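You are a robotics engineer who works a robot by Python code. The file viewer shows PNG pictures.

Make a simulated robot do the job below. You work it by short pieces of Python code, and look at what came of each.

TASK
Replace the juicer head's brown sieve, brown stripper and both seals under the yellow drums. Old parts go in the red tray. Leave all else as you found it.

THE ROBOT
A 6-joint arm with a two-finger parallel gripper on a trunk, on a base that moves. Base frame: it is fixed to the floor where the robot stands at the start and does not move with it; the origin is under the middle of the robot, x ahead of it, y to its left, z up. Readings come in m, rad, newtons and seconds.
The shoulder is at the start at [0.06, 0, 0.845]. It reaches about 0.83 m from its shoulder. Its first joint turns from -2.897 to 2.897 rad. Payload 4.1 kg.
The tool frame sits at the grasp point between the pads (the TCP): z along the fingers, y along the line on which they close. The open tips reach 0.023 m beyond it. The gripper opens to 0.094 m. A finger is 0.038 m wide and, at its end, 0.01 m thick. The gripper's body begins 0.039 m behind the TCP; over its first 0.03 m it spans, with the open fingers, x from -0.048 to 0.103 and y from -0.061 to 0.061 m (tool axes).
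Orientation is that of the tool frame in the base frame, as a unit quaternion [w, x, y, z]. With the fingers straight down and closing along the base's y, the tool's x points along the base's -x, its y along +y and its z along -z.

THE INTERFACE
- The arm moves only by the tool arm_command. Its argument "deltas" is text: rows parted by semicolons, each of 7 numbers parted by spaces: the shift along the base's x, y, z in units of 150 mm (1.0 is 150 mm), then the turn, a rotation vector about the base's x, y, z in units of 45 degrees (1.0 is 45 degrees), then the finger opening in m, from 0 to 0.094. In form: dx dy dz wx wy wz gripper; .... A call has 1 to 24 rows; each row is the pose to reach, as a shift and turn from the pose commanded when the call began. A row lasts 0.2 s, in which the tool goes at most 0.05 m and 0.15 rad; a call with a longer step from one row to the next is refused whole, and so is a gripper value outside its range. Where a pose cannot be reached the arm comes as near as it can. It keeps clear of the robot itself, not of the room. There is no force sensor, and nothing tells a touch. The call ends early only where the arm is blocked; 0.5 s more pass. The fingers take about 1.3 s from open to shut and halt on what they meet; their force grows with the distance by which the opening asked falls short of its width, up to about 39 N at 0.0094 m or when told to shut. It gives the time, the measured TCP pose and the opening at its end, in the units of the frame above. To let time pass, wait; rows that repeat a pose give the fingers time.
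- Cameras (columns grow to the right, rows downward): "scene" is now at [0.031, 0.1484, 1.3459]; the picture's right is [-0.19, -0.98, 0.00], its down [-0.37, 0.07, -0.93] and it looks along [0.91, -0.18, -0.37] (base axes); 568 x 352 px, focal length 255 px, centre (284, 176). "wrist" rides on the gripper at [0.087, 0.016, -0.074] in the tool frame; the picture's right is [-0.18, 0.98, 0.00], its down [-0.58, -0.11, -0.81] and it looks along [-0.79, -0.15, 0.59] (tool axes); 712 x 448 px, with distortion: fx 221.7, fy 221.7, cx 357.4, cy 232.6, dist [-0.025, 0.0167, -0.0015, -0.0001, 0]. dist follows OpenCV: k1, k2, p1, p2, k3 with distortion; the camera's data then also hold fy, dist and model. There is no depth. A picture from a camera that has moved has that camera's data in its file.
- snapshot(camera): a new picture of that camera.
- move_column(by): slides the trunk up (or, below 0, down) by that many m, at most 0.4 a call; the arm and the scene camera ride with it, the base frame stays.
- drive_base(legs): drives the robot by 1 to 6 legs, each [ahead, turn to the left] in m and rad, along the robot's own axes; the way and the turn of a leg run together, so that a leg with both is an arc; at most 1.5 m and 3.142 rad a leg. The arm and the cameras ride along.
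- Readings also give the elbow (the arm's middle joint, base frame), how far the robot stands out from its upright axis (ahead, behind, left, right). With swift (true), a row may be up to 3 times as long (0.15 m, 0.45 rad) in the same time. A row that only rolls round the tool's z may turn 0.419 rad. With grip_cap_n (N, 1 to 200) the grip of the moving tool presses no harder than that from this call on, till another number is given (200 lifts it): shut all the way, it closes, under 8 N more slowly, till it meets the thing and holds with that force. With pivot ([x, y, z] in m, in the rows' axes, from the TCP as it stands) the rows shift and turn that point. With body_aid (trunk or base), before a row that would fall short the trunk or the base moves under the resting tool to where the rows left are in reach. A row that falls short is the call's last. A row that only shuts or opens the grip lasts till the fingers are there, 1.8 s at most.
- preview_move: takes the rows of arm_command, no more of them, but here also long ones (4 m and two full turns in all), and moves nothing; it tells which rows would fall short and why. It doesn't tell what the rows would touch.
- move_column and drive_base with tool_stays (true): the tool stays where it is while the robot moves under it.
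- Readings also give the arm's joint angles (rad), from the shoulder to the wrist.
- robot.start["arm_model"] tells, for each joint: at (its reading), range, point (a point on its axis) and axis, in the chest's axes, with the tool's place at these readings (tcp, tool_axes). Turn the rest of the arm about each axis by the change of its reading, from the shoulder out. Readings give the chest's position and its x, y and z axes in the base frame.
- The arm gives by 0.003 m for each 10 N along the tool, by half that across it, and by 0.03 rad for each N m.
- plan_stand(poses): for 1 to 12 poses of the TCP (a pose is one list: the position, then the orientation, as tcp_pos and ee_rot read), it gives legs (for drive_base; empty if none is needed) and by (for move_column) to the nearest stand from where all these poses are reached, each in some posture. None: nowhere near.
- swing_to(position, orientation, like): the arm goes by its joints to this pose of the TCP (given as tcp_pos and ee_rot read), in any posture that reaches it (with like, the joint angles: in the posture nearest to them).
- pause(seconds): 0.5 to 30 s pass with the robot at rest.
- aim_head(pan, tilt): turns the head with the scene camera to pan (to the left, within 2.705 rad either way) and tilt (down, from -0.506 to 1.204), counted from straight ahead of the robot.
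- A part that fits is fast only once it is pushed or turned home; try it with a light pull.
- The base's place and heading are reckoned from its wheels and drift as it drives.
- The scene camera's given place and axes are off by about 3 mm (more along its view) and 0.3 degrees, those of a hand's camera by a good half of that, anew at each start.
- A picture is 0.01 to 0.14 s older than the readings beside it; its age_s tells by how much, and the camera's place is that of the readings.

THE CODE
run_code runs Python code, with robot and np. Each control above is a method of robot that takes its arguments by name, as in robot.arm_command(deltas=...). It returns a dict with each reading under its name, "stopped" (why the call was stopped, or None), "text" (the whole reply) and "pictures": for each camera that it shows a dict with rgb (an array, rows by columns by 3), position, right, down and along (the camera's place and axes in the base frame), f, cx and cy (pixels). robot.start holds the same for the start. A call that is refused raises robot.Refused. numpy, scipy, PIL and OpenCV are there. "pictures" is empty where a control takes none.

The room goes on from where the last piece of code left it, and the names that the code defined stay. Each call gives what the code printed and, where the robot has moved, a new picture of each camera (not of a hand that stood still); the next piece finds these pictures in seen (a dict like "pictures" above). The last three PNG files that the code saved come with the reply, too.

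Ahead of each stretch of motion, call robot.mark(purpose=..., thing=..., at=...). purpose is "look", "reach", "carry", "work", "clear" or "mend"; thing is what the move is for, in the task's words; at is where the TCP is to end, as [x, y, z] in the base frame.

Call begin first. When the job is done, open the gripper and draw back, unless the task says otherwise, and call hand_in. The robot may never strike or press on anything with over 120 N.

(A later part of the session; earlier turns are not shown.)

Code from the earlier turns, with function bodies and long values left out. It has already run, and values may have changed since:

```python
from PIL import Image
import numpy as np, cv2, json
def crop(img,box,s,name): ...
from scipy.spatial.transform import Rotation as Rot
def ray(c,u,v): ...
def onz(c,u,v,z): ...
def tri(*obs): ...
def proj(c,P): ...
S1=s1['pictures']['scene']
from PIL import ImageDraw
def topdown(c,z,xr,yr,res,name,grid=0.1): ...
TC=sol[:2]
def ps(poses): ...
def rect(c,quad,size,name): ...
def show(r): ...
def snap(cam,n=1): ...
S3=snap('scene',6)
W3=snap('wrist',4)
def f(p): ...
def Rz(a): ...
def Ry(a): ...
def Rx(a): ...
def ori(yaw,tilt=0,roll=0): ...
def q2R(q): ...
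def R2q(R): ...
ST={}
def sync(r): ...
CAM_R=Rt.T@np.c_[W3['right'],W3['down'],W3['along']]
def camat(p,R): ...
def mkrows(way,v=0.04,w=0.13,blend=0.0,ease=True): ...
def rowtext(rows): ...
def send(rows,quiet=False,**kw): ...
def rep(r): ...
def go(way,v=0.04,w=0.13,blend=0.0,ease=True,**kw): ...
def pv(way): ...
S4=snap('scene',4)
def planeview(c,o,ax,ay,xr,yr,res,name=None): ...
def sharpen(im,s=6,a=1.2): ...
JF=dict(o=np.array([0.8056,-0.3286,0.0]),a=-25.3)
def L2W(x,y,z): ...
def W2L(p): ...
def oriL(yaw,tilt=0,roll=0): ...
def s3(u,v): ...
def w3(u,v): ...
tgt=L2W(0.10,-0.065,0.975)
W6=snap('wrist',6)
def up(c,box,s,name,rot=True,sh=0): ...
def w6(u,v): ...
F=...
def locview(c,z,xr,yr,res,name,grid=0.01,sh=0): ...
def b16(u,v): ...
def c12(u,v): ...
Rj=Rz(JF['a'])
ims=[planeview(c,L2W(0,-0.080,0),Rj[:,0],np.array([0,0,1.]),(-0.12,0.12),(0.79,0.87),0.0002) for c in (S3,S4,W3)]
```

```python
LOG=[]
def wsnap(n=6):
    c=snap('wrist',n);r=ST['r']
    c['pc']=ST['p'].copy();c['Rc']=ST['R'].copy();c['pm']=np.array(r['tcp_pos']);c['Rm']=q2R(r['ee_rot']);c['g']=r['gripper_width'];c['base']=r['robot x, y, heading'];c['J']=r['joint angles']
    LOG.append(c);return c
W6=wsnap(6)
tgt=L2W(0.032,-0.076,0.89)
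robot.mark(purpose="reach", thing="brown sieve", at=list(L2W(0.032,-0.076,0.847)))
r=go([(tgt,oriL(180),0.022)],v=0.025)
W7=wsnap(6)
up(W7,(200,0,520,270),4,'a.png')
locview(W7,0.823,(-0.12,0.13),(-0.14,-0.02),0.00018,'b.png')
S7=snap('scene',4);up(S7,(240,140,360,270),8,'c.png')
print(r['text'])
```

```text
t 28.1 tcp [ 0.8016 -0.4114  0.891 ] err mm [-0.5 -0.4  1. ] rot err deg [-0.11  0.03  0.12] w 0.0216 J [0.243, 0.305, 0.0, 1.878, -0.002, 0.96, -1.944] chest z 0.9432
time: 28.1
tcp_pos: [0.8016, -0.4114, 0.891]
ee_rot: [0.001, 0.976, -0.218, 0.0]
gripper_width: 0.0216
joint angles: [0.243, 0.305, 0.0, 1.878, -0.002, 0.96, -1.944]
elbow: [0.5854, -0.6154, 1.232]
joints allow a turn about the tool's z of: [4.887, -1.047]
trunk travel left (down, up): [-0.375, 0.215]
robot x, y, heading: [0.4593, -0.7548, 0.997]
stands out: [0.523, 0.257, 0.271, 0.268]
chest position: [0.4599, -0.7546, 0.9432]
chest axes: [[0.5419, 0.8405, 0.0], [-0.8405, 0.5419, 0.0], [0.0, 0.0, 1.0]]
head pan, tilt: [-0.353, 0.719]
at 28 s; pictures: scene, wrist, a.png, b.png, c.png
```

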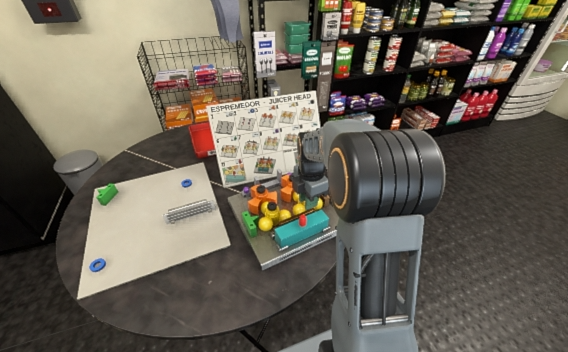

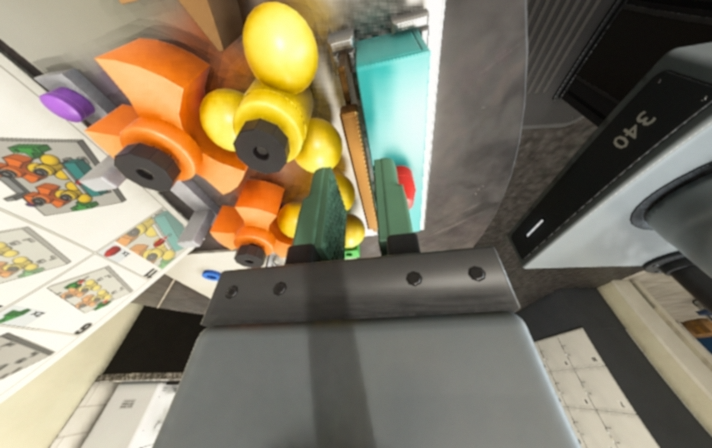

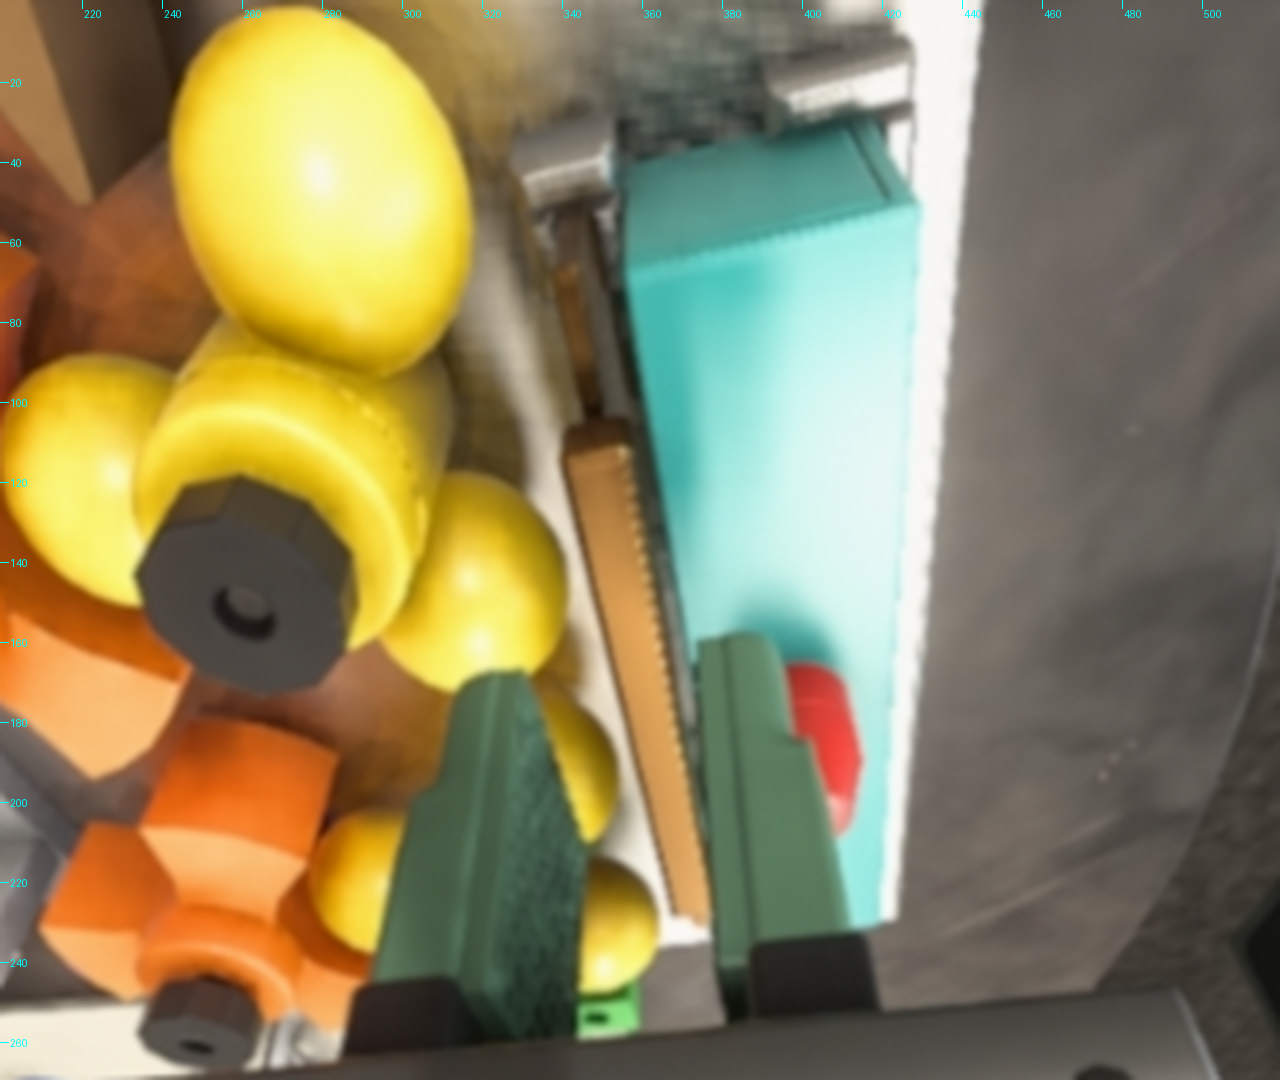

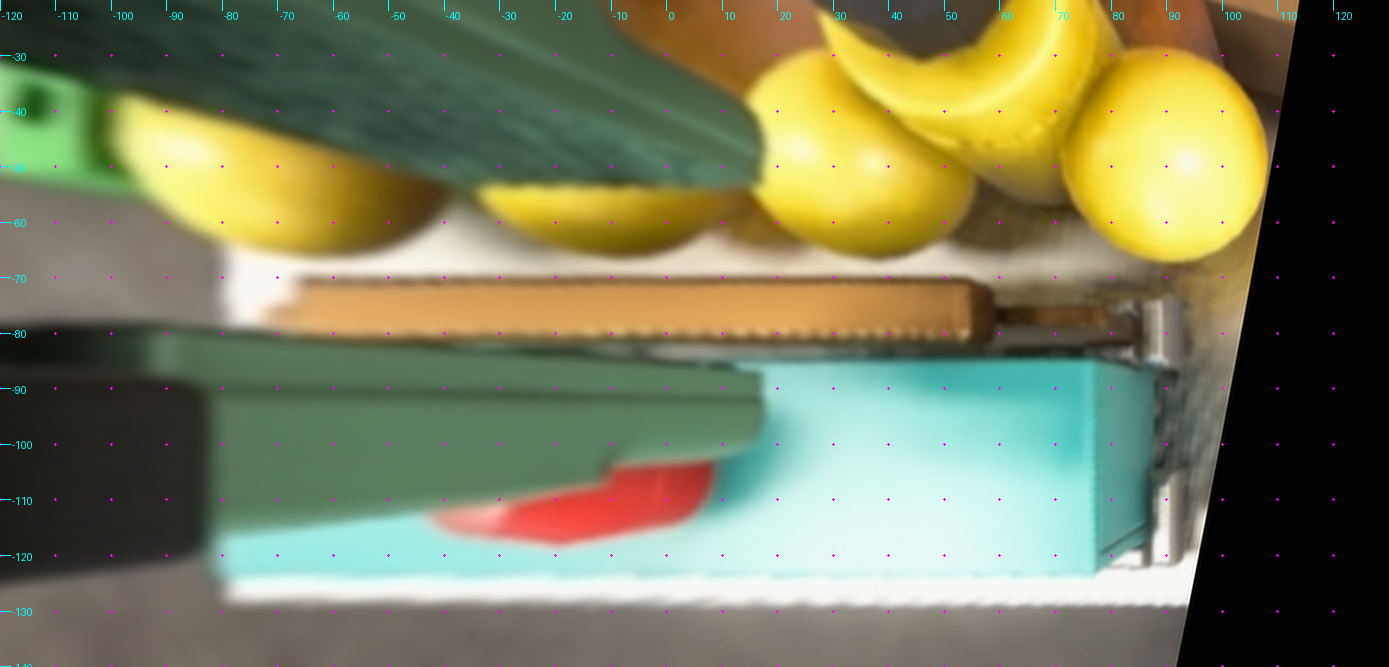

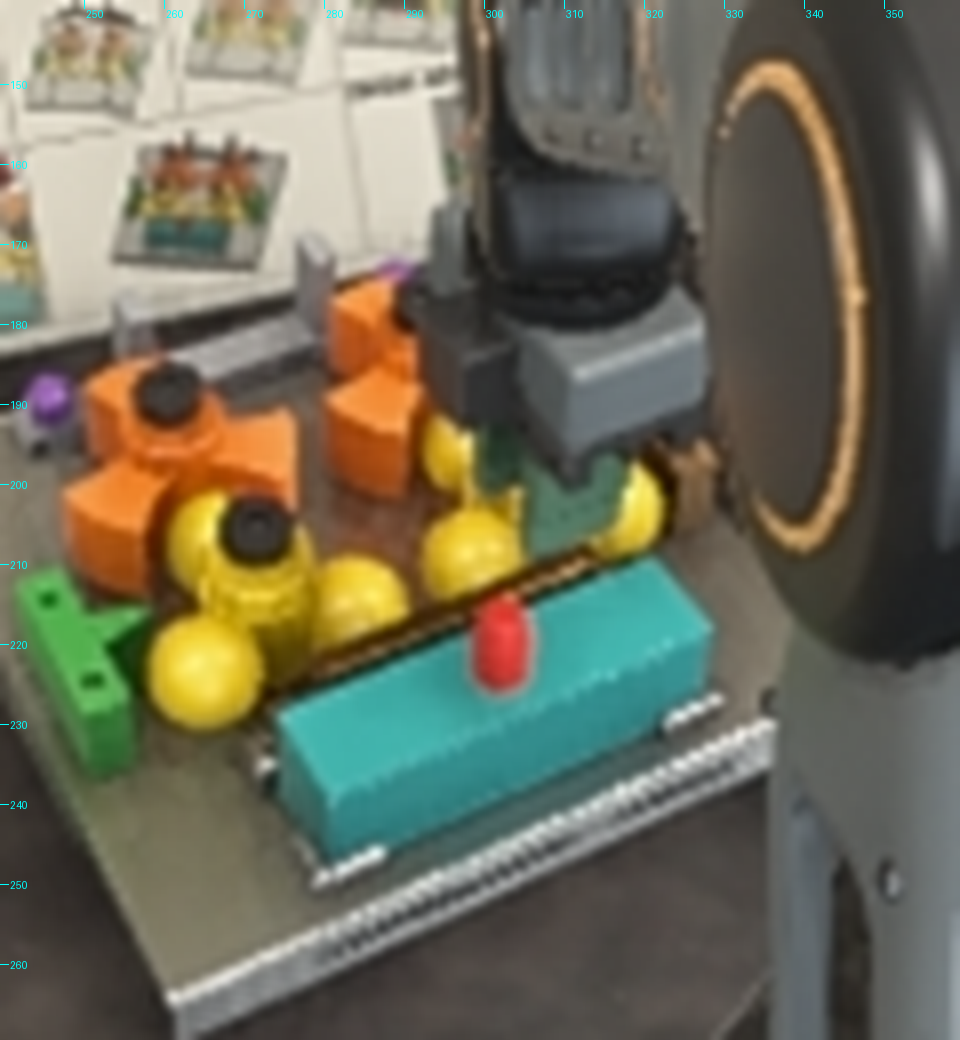

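```python
T0=camat(np.zeros(3),np.eye(3))
for nm,(u,v) in dict(L94near=(269.8,177.8),L94far=(295.3,219),R94near=(446.2,149),R94far=(437.8,198),L22near=(330.3,167),L22far=(346,210.3),R22near=(374,159)).items():
    print(nm,np.round(onz(T0,u,v,0.023)*1000,1))
for c in LOG:
    Rm=c['Rm'];print(np.round(Rm.T@(c['position']-c['pm'])*1000,2),np.round(np.degrees(Rot.from_matrix((Rm@CAM_R).T@np.c_[c['right'],c['down'],c['along']]).as_rotvec()),3))
def w7(u,v): return (W7,200+u/4-0.375,v/4-0.375)
F={
 'knobYR':[w6(788,629),w7(244,609)],
 'knobOL':[w6(675,924),w7(198,1046)],
 'teal FR':[w6(1160,415),w7(920,203)],
 'teal BR':[w6(1003,450),w7(626,274)],
 'teal FL':[w6(1148,843),w7(880,925)],
 'sieve top R':[w6(980,540),w7(594,453)],
 'sieve top L':[w6(1019,833),w7(692,912)],
 'plate FL':[w6(1165,856),w7(897,918)],
 'tongue':[w6(711,414),w7(88,207)],
}
for k,o in F.items():
    p,e=tri(*o);print(k,np.round(W2L(p)*1000,1),np.round(np.array(e)*1000,1))
up(W7,(285,145,425,270),9,'a.png')
up(W3,(195,135,545,290),4,'b.png')
```

```text
L94near [ 14.5 -47.2  23. ]
L94far [-21.8 -47.7  23. ]
R94near [15.  47.2 23. ]
R94far [-19.1  46.4  23. ]
L22near [ 15.2 -11.9  23. ]
L22far [-19.6 -11.5  23. ]
R22near [15.8 11.5 23. ]
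[ 87.72  14.87 -74.76] [-0.163  0.144 -0.012]
[ 87.3   17.24 -74.13] [-0.117 -0.014  0.056]
knobYR [ 55.3 -24.2 850.7] [0.6 0.6]
knobOL [-57.   53.5 854. ] [0.7 0.7]
teal FR [  74.4 -124.9  814.1] [0.4 0.4]
teal BR [ 74.7 -84.6 817.1] [0. 0.]
teal FL [ -70.9 -122.6  830.1] [0. 0.]
sieve top R [ 53.7 -75.6 821.5] [0.3 0.3]
sieve top L [-57.1 -76.  829.5] [0.1 0.1]
plate FL [-155.3 -142.3  767.6] [0.2 0.2]
tongue [ 94.5 -12.4 811.4] [0.3 0.3]
at 28 s; pictures: a.png, b.png
```

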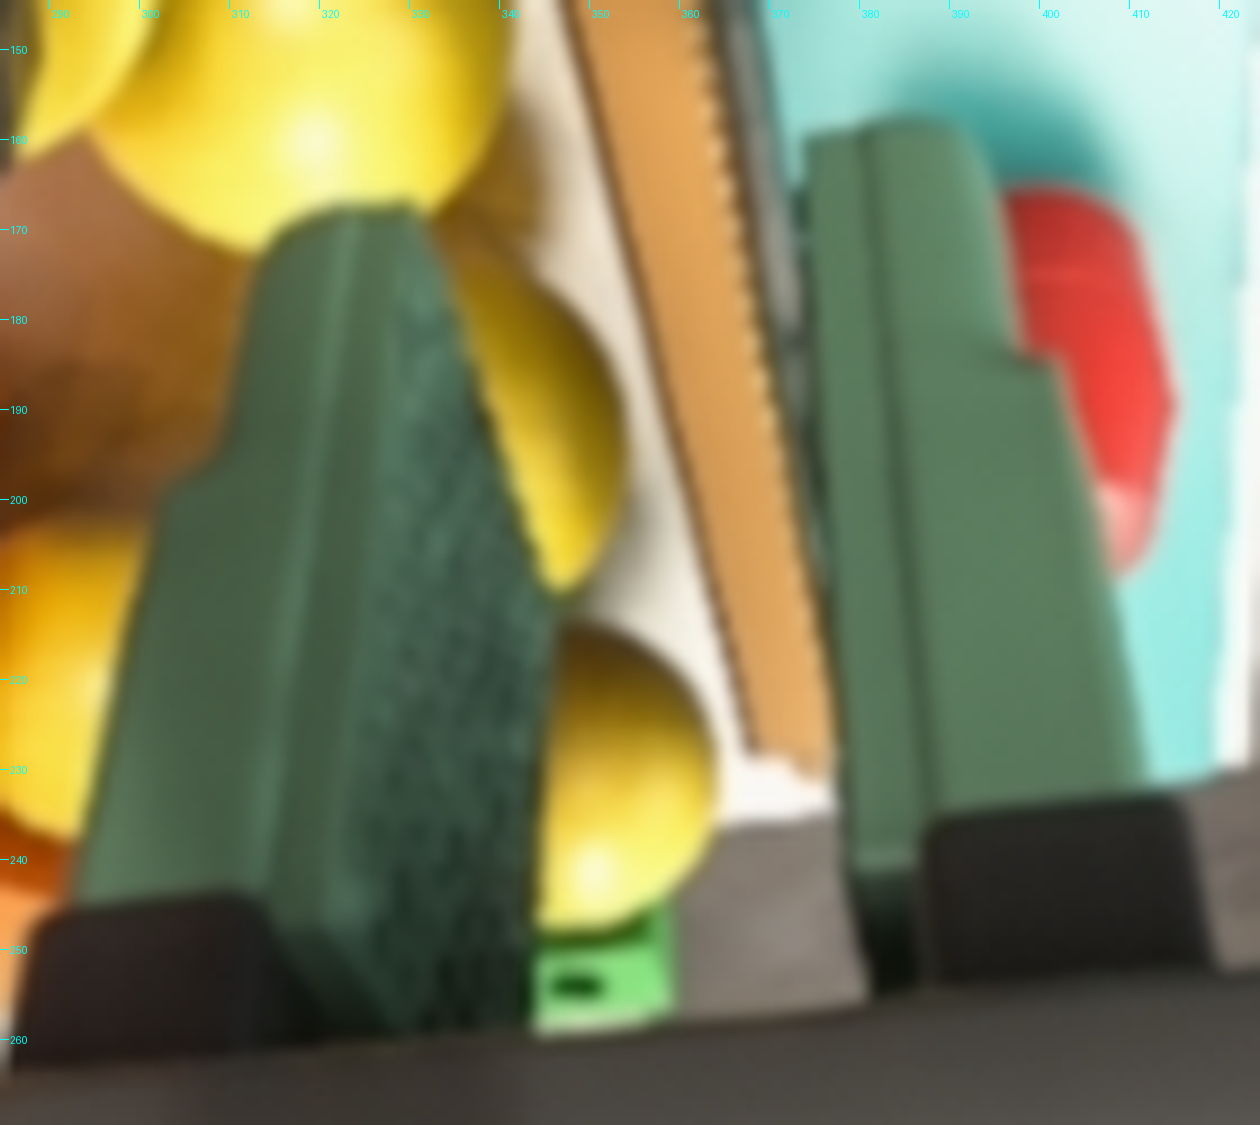

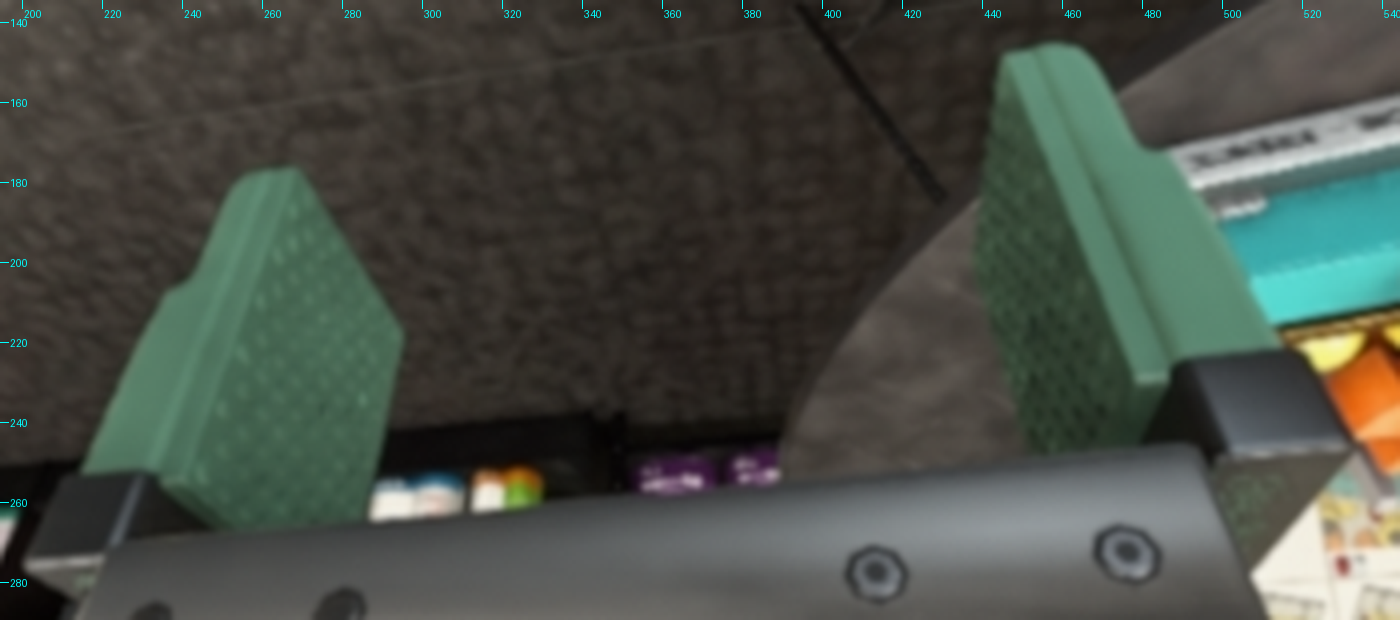

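```python
CAM_p=np.array([0.088,0.016,-0.075])
def cam(c):
    d=camat(c['pc'],c['Rc']);d['rgb']=c['rgb'];return d
for c in (W6,W7):
    k=cam(c)
    pts={id(W6):[(980,540),(1160,415),(1003,450)],id(W7):[(594,453),(920,203),(626,274)]}[id(c)]
    f_=w6 if c is W6 else w7
    print([np.round(W2L(onz(k,*f_(*p)[1:],z))*1000,1) for p,z in zip(pts,(0.827,0.822,0.822))])
r=go([(L2W(0.033,-0.076,0.855),None,0.018)],v=0.02,quiet=True)
r=go([(L2W(0.033,-0.076,0.8455),None,0.018)],v=0.005)
W8=wsnap(6)
up(W8,(250,0,480,270),5,'a.png')
locview(cam(W8),0.822,(-0.03,0.11),(-0.14,-0.04),0.00012,'b.png')
```

```text
[array([ 59.4, -75. , 827. ]), array([  80.4, -121.9,  822. ]), array([ 79.1, -83.5, 822. ])]
[array([ 57.3, -74.2, 827. ]), array([  77.9, -121.8,  822. ]), array([ 77.4, -83.1, 822. ])]
t 30.1 tcp [ 0.8038 -0.4125  0.846 ] err mm [ 0.8 -1.1  0.5] rot err deg [0.   0.   0.12] w 0.0186 J [0.246, 0.386, 0.0, 1.915, -0.002, 0.843, -1.948] chest z 0.9432
at 30 s; pictures: scene, wrist, a.png, b.png
```

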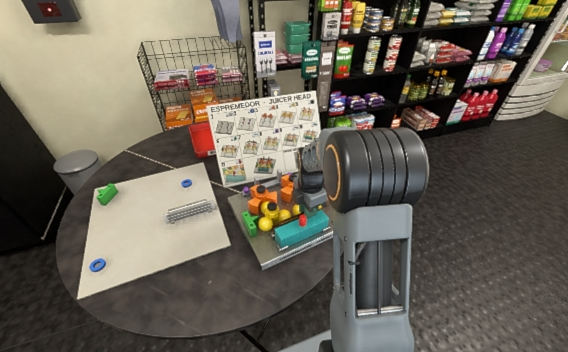

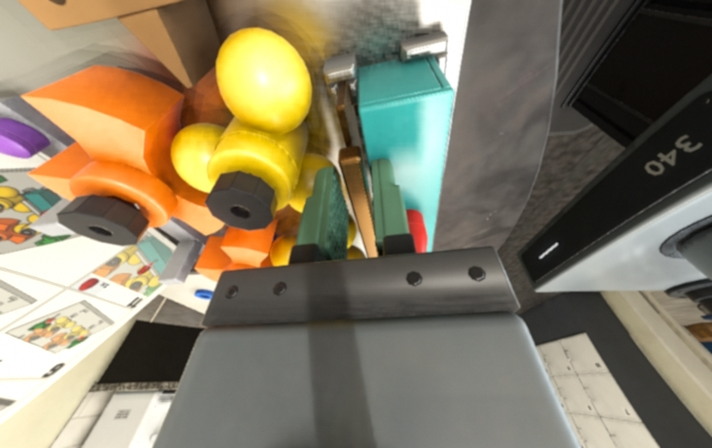

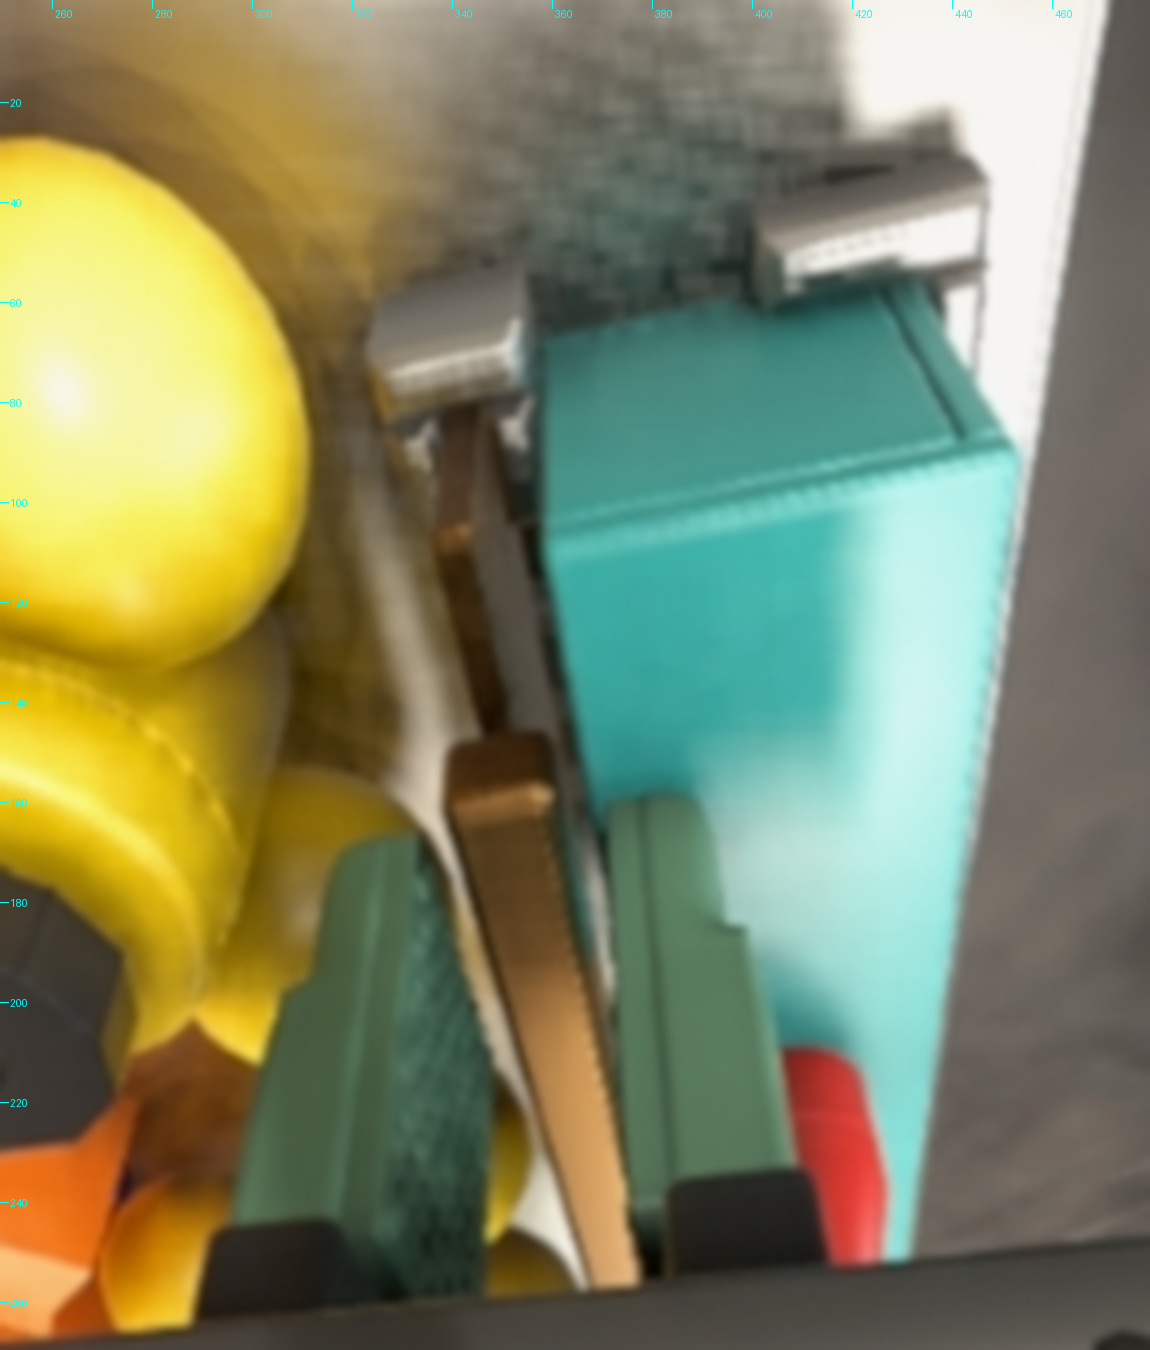

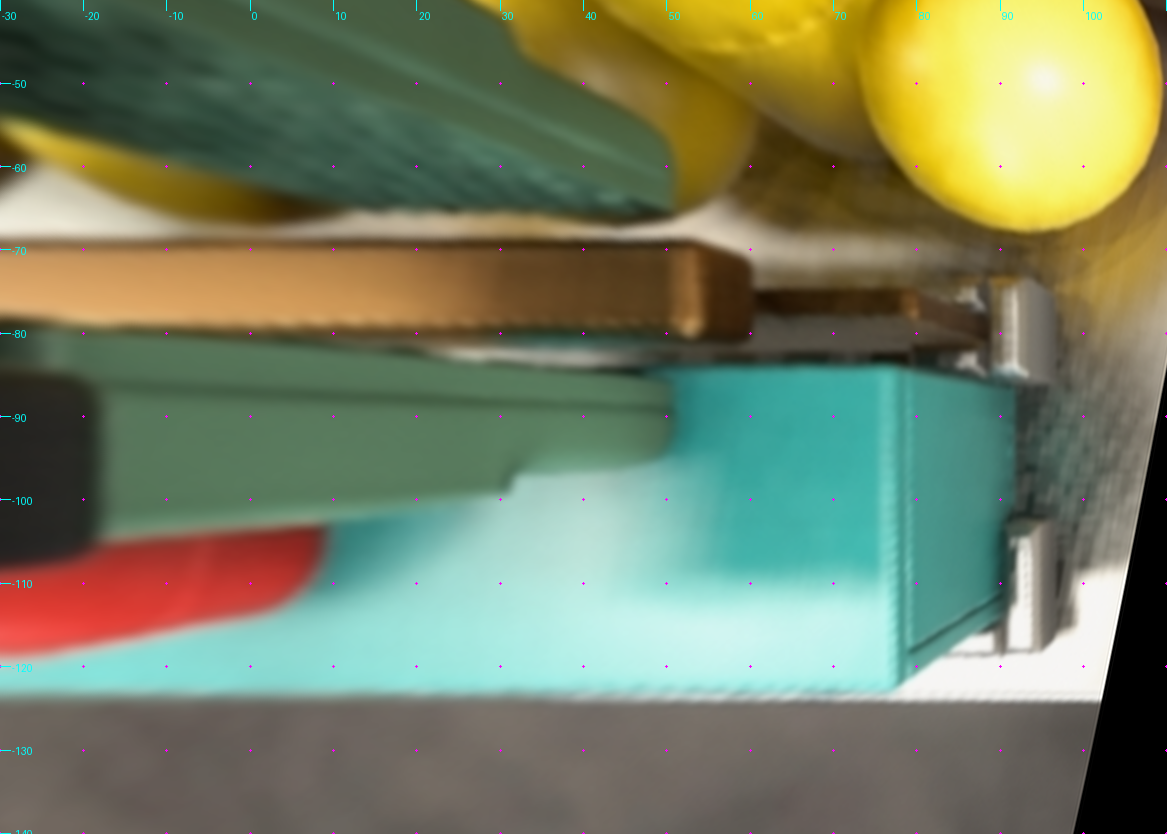

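```python
def grip(g,**kw):
    return send([(ST['p'],ST['R'],g)],**kw)
r=send([(L2W(0.033,-0.0753,0.8443),ST['R'],0.018)],quiet=True)
r=grip(0.0)
W9=wsnap(4)
robot.mark(purpose="work", thing="brown sieve", at=list(L2W(0.033,-0.0753,0.85)))
r=go([(L2W(0.033,-0.0753,0.8493),None,0.0)],v=0.0025,ease=False)
W10=wsnap(4)
def side(cs,box,s,name):
    ims=[np.array(Image.fromarray(c['rgb']).crop(box).resize((int((box[2]-box[0])*s),int((box[3]-box[1])*s)),Image.LANCZOS)) for c in cs]
    Image.fromarray(np.hstack(ims)).save(name)
side([W8,W9,W10],(310,30,410,270),4.5,'a.png')
```

```text
t 31.6 tcp [ 0.8033 -0.412   0.8465] err mm [ 0.  -1.2  2.2] rot err deg [-0.31  0.19 -0.11] w 0.011 J [0.244, 0.387, 0.0, 1.909, -0.003, 0.85, -1.944] chest z 0.9433
t 32.3 tcp [ 0.8034 -0.4109  0.8493] err mm [ 0.1 -0.1  0. ] rot err deg [-0.22  0.05 -0.11] w 0.011 J [0.244, 0.38, 0.0, 1.911, -0.003, 0.853, -1.944] chest z 0.9432
at 32 s; pictures: scene, wrist, a.png
```

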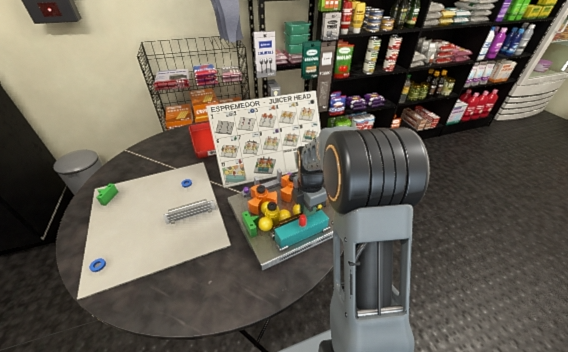

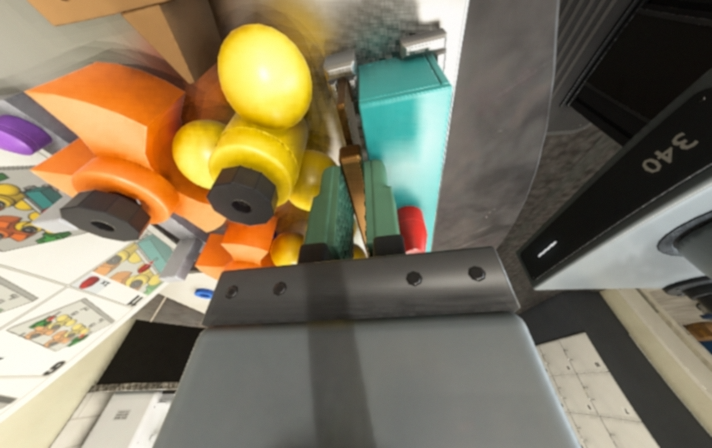

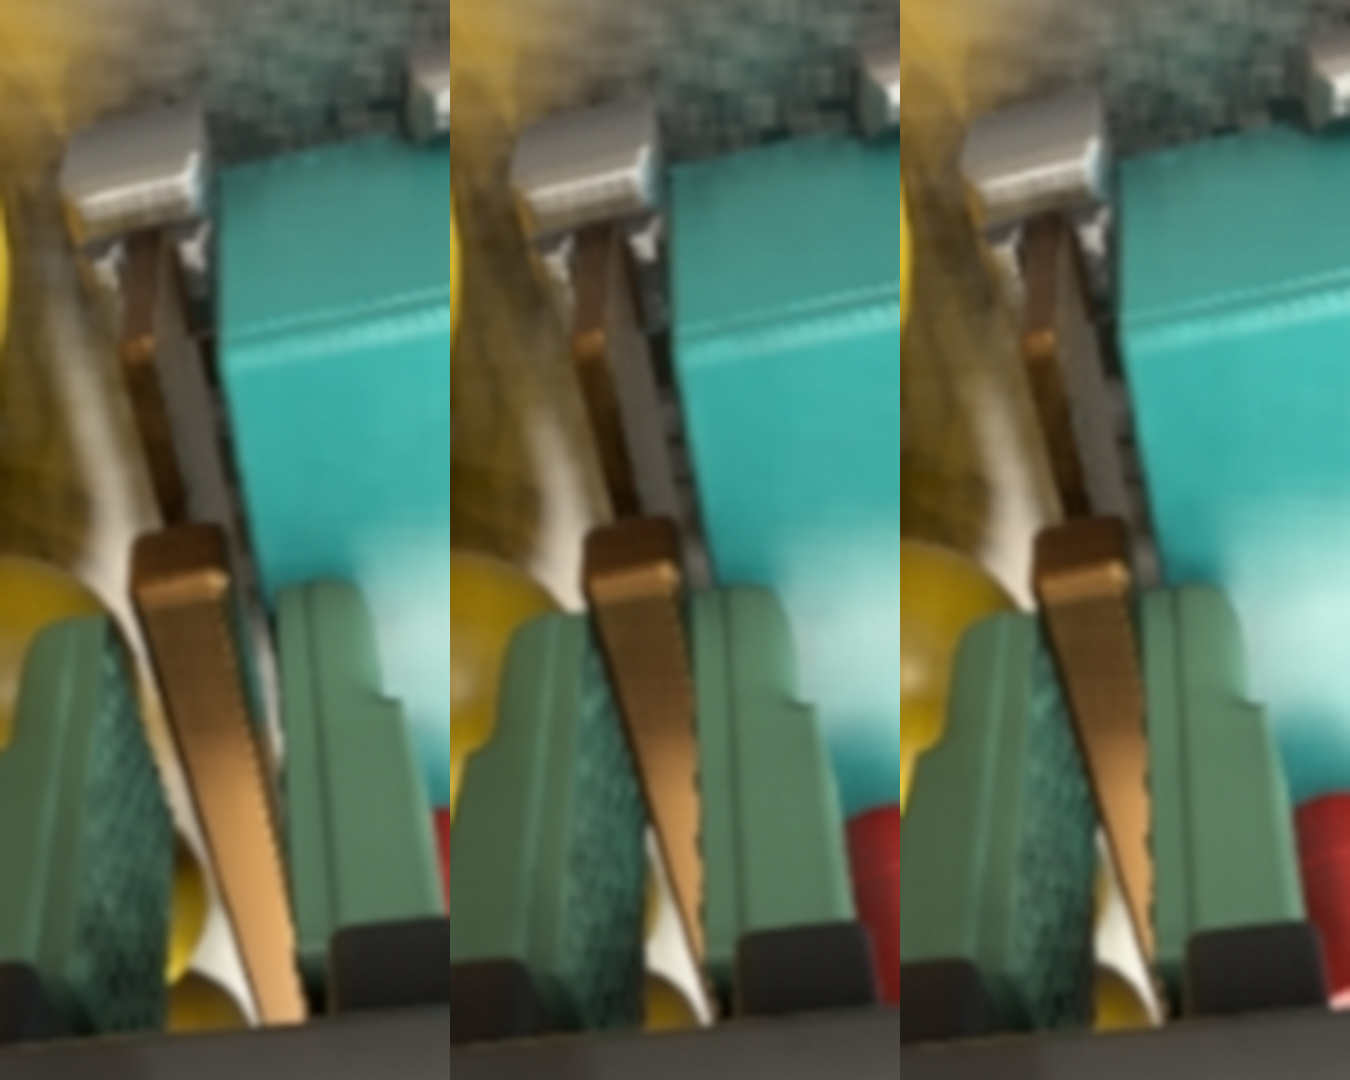

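```python
robot.mark(purpose="carry", thing="brown sieve", at=list(L2W(0.033,-0.0753,0.875)))
r=go([(L2W(0.033,-0.0753,0.872),None,0.0)],v=0.005)
W11=wsnap(4)
side([W10,W11],(300,0,460,270),4,'a.png')
S11=snap('scene',4);up(S11,(240,160,340,260),10,'b.png')
```

```text
t 34.0 tcp [ 0.8028 -0.4109  0.8722] err mm [-0.5 -0.1  0.2] rot err deg [-0.22  0.05 -0.11] w 0.011 J [0.243, 0.342, 0.0, 1.887, -0.003, 0.915, -1.943] chest z 0.9432
at 34 s; pictures: scene, wrist, a.png, b.png
```

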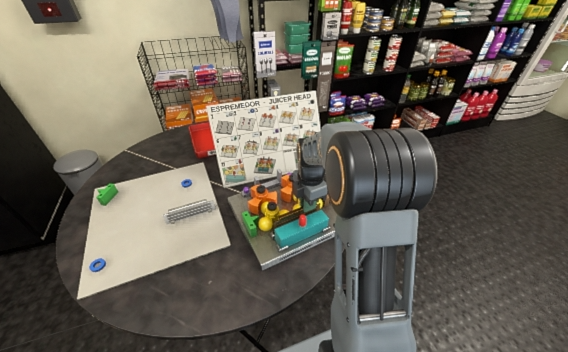

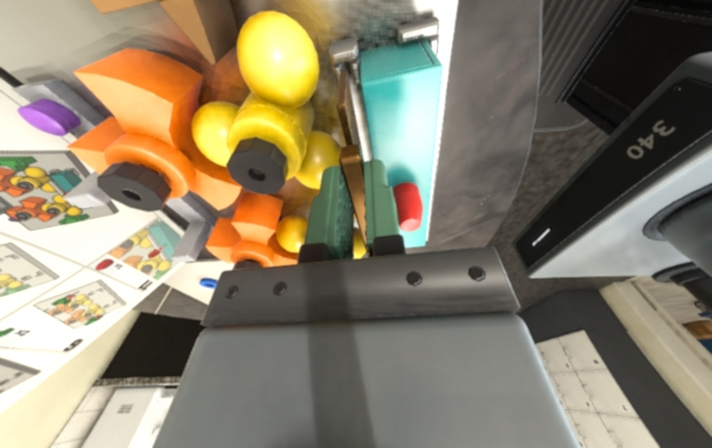

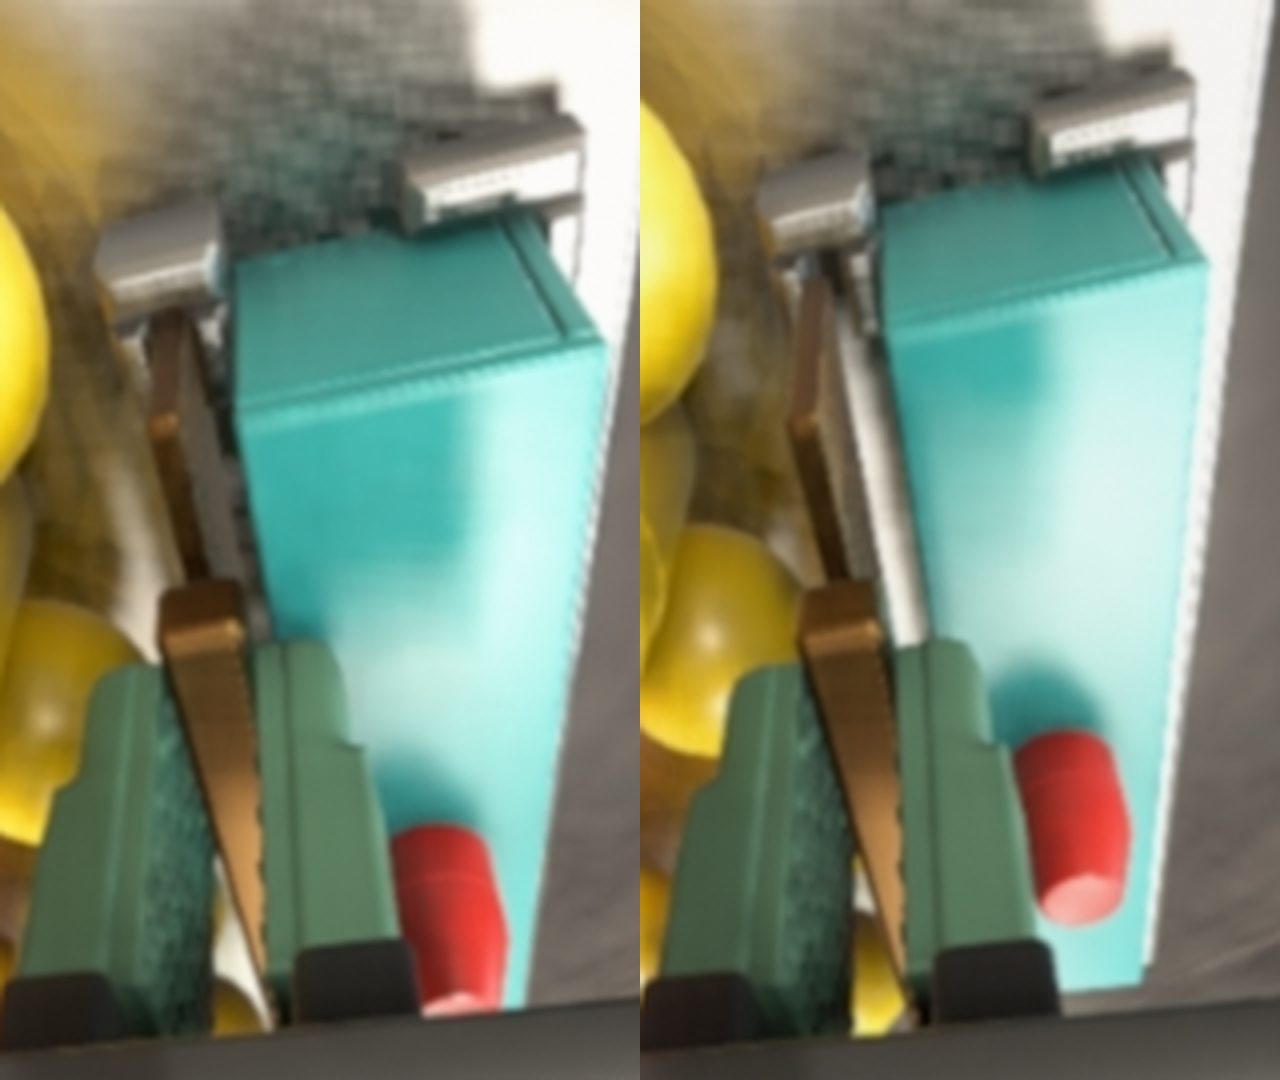

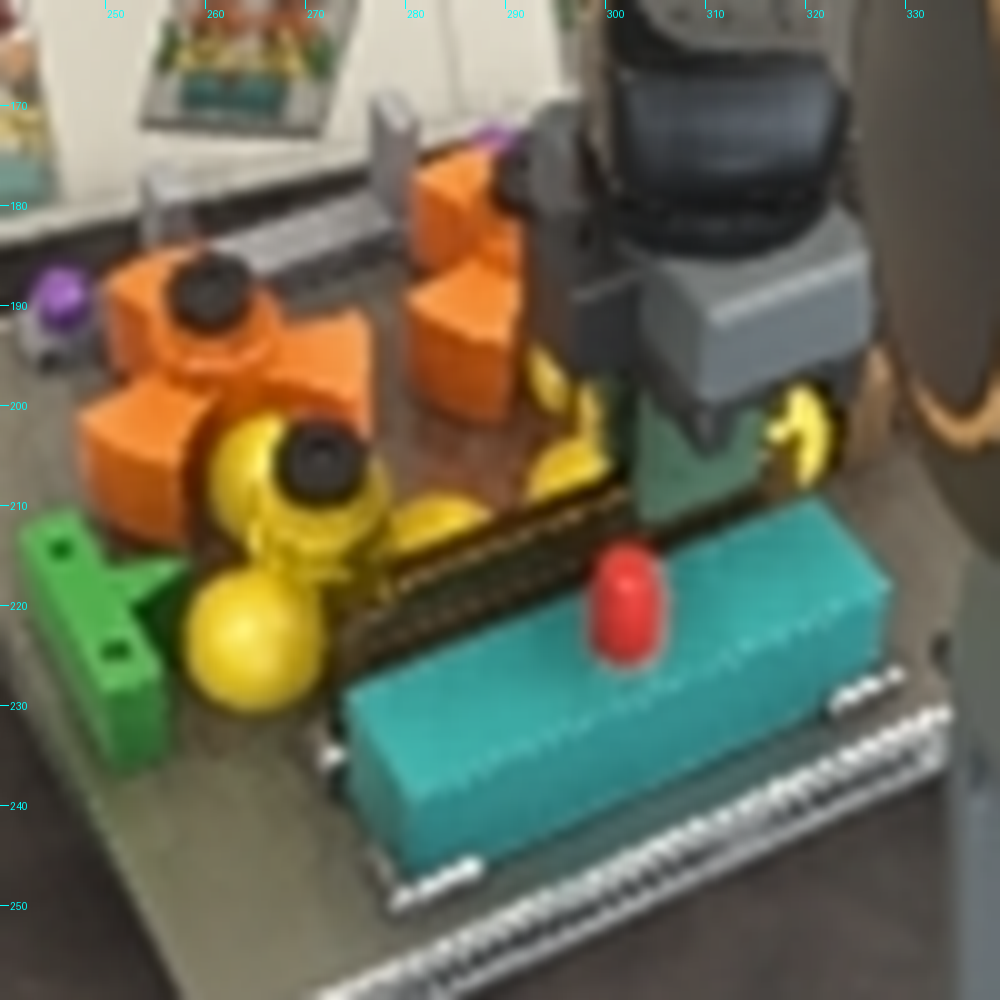

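```python
r=go([(L2W(0.033,-0.0753,0.905),None,0.0)],v=0.012,quiet=True)
r=go([(L2W(0.033,-0.0753,0.985),None,0.0)],v=0.03)
W12=wsnap(4)
bx,by,bh=r['robot x, y, heading']
def W2B(p): return Rz(np.degrees(bh)).T@(np.array(p)-np.array([bx,by,0]))
up(W12,(440,0,712,448),3,'a.png')
up(W7,(440,0,712,448),3,'b.png')
for nm,(u,v) in dict(nearTop=(583,262),leftTop=(437,236),farTop=(497,181),rightTop=(628,199)).items():
    print(nm,onz(S1,u/2.5,v/2.5,0.783)-np.array([*TC,0]))
print('nearBot',onz(S1,581/2.5,280/2.5,0.748)-np.array([*TC,0]))
```

```text
t 36.3 tcp [ 0.8029 -0.4123  0.9873] err mm [-0.4 -1.5  2.3] rot err deg [-0.25 -0.06  0.01] w 0.011 J [0.244, 0.199, 0.0, 1.716, -0.003, 1.229, -1.946] chest z 0.9432
nearTop [0.0556 0.1786 0.783 ]
leftTop [0.1684 0.391  0.783 ]
farTop [0.3273 0.3057 0.783 ]
rightTop [0.2237 0.0948 0.783 ]
nearBot [0.0636 0.1862 0.748 ]
at 36 s; pictures: scene, wrist, a.png, b.png
```

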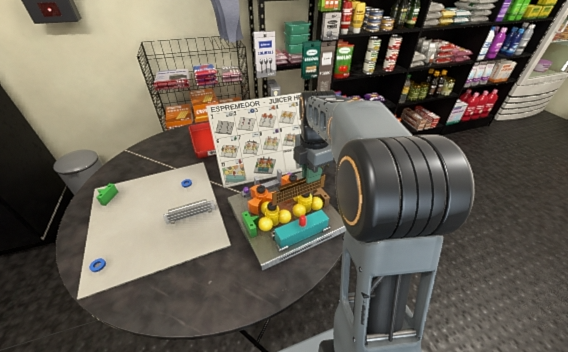

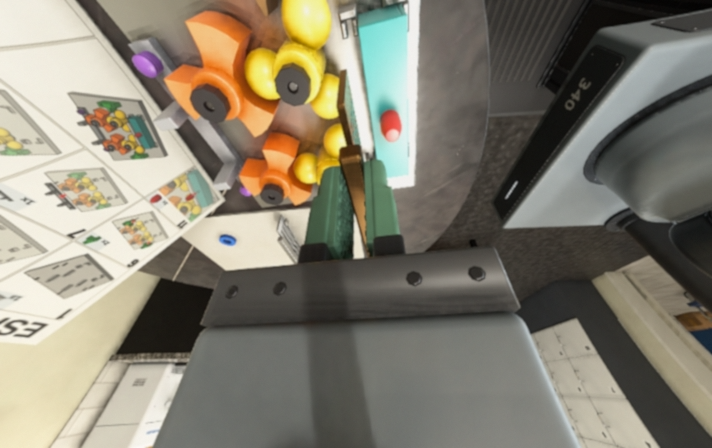

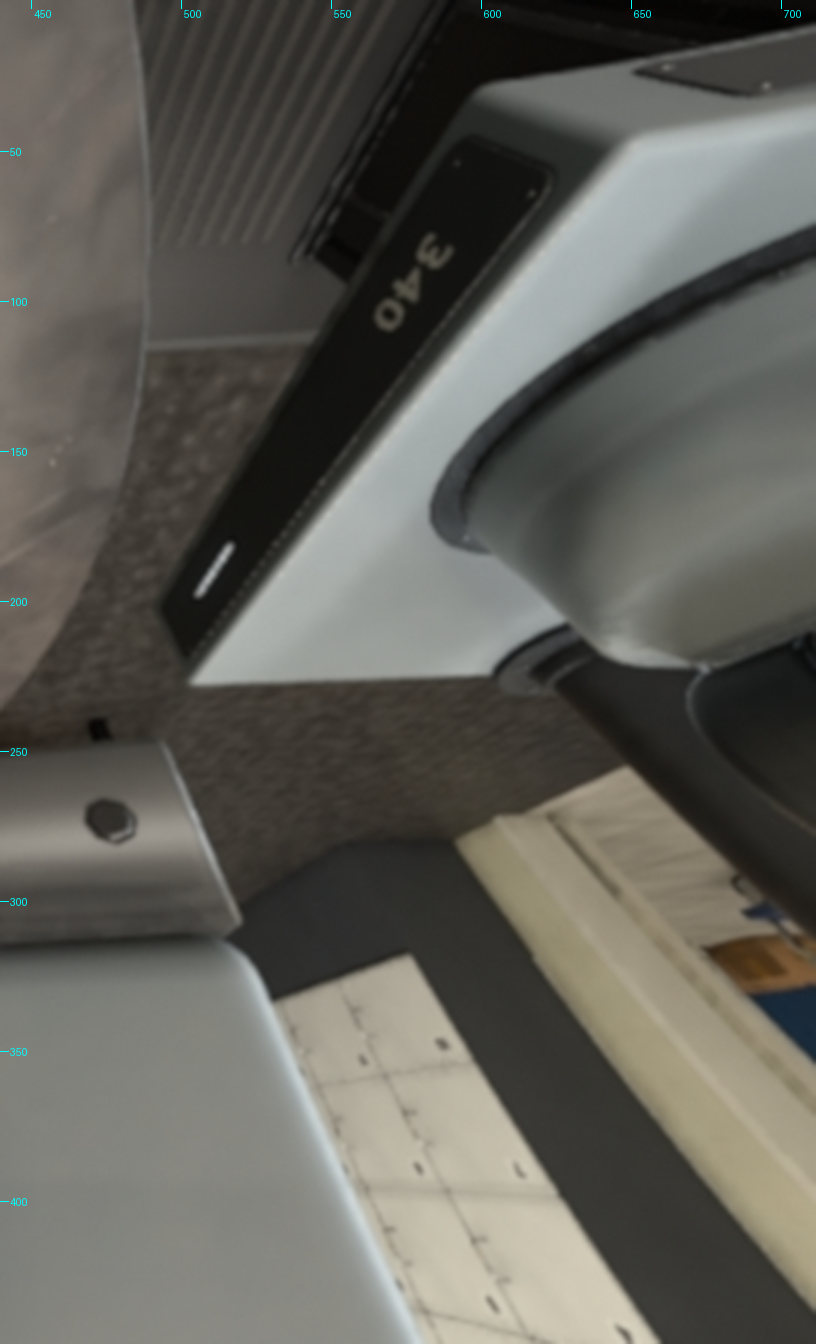

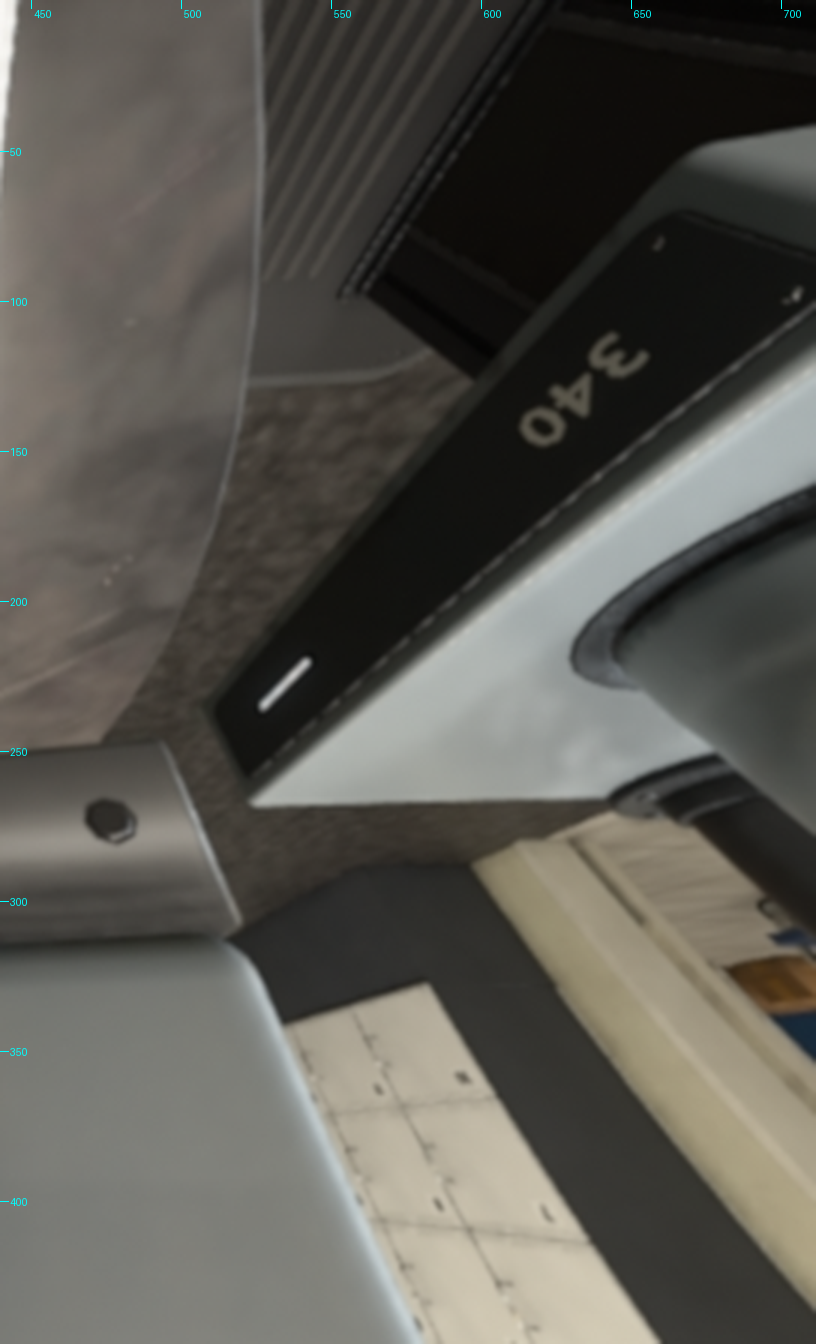

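```python
def a3(c,u,v): return (cam(c),440+u/3-0.33,v/3-0.33)
for k,o in {'shelf top FL':[a3(W12,187,686),a3(W7,248,806)],'shelf bot FL':[a3(W12,158,605),a3(W7,205,710)],'shelf bot FR':[a3(W12,474,88),a3(W7,692,150)],'col foot FL':[a3(W12,292,262),a3(W7,340,294)]}.items():
    p,e=tri(*o);print(k,W2B(p),np.round(np.array(e)*1000,1))
print(W2B(onz(*a3(W12,632,138),0.785)), W2B(onz(*a3(W12,815,100),0.785)))
print([W2B(onz(cam(W6),u,v,0.785)) for u,v in [(611,103),(700,104),(711,105)]])
# table rim in present odometry
topdown(S4,0.748,(0.15,1.35),(-0.65,0.55),0.0012,'a.png')
```

```text
shelf top FL [0.1861 0.1939 0.7768] [0.8 0.8]
shelf bot FL [0.1927 0.1784 0.7138] [1.2 1.2]
shelf bot FR [ 0.1907 -0.1035  0.7068] [0.5 0.5]
col foot FL [-0.1228  0.1517  0.215 ] [2.2 2.2]
[ 0.1943 -0.1048  0.785 ] [ 0.1527 -0.1065  0.785 ]
[array([ 0.2131, -0.1255,  0.785 ]), array([ 0.1203, -0.114 ,  0.785 ]), array([ 0.1083, -0.1114,  0.785 ])]
at 36 s; pictures: a.png
```

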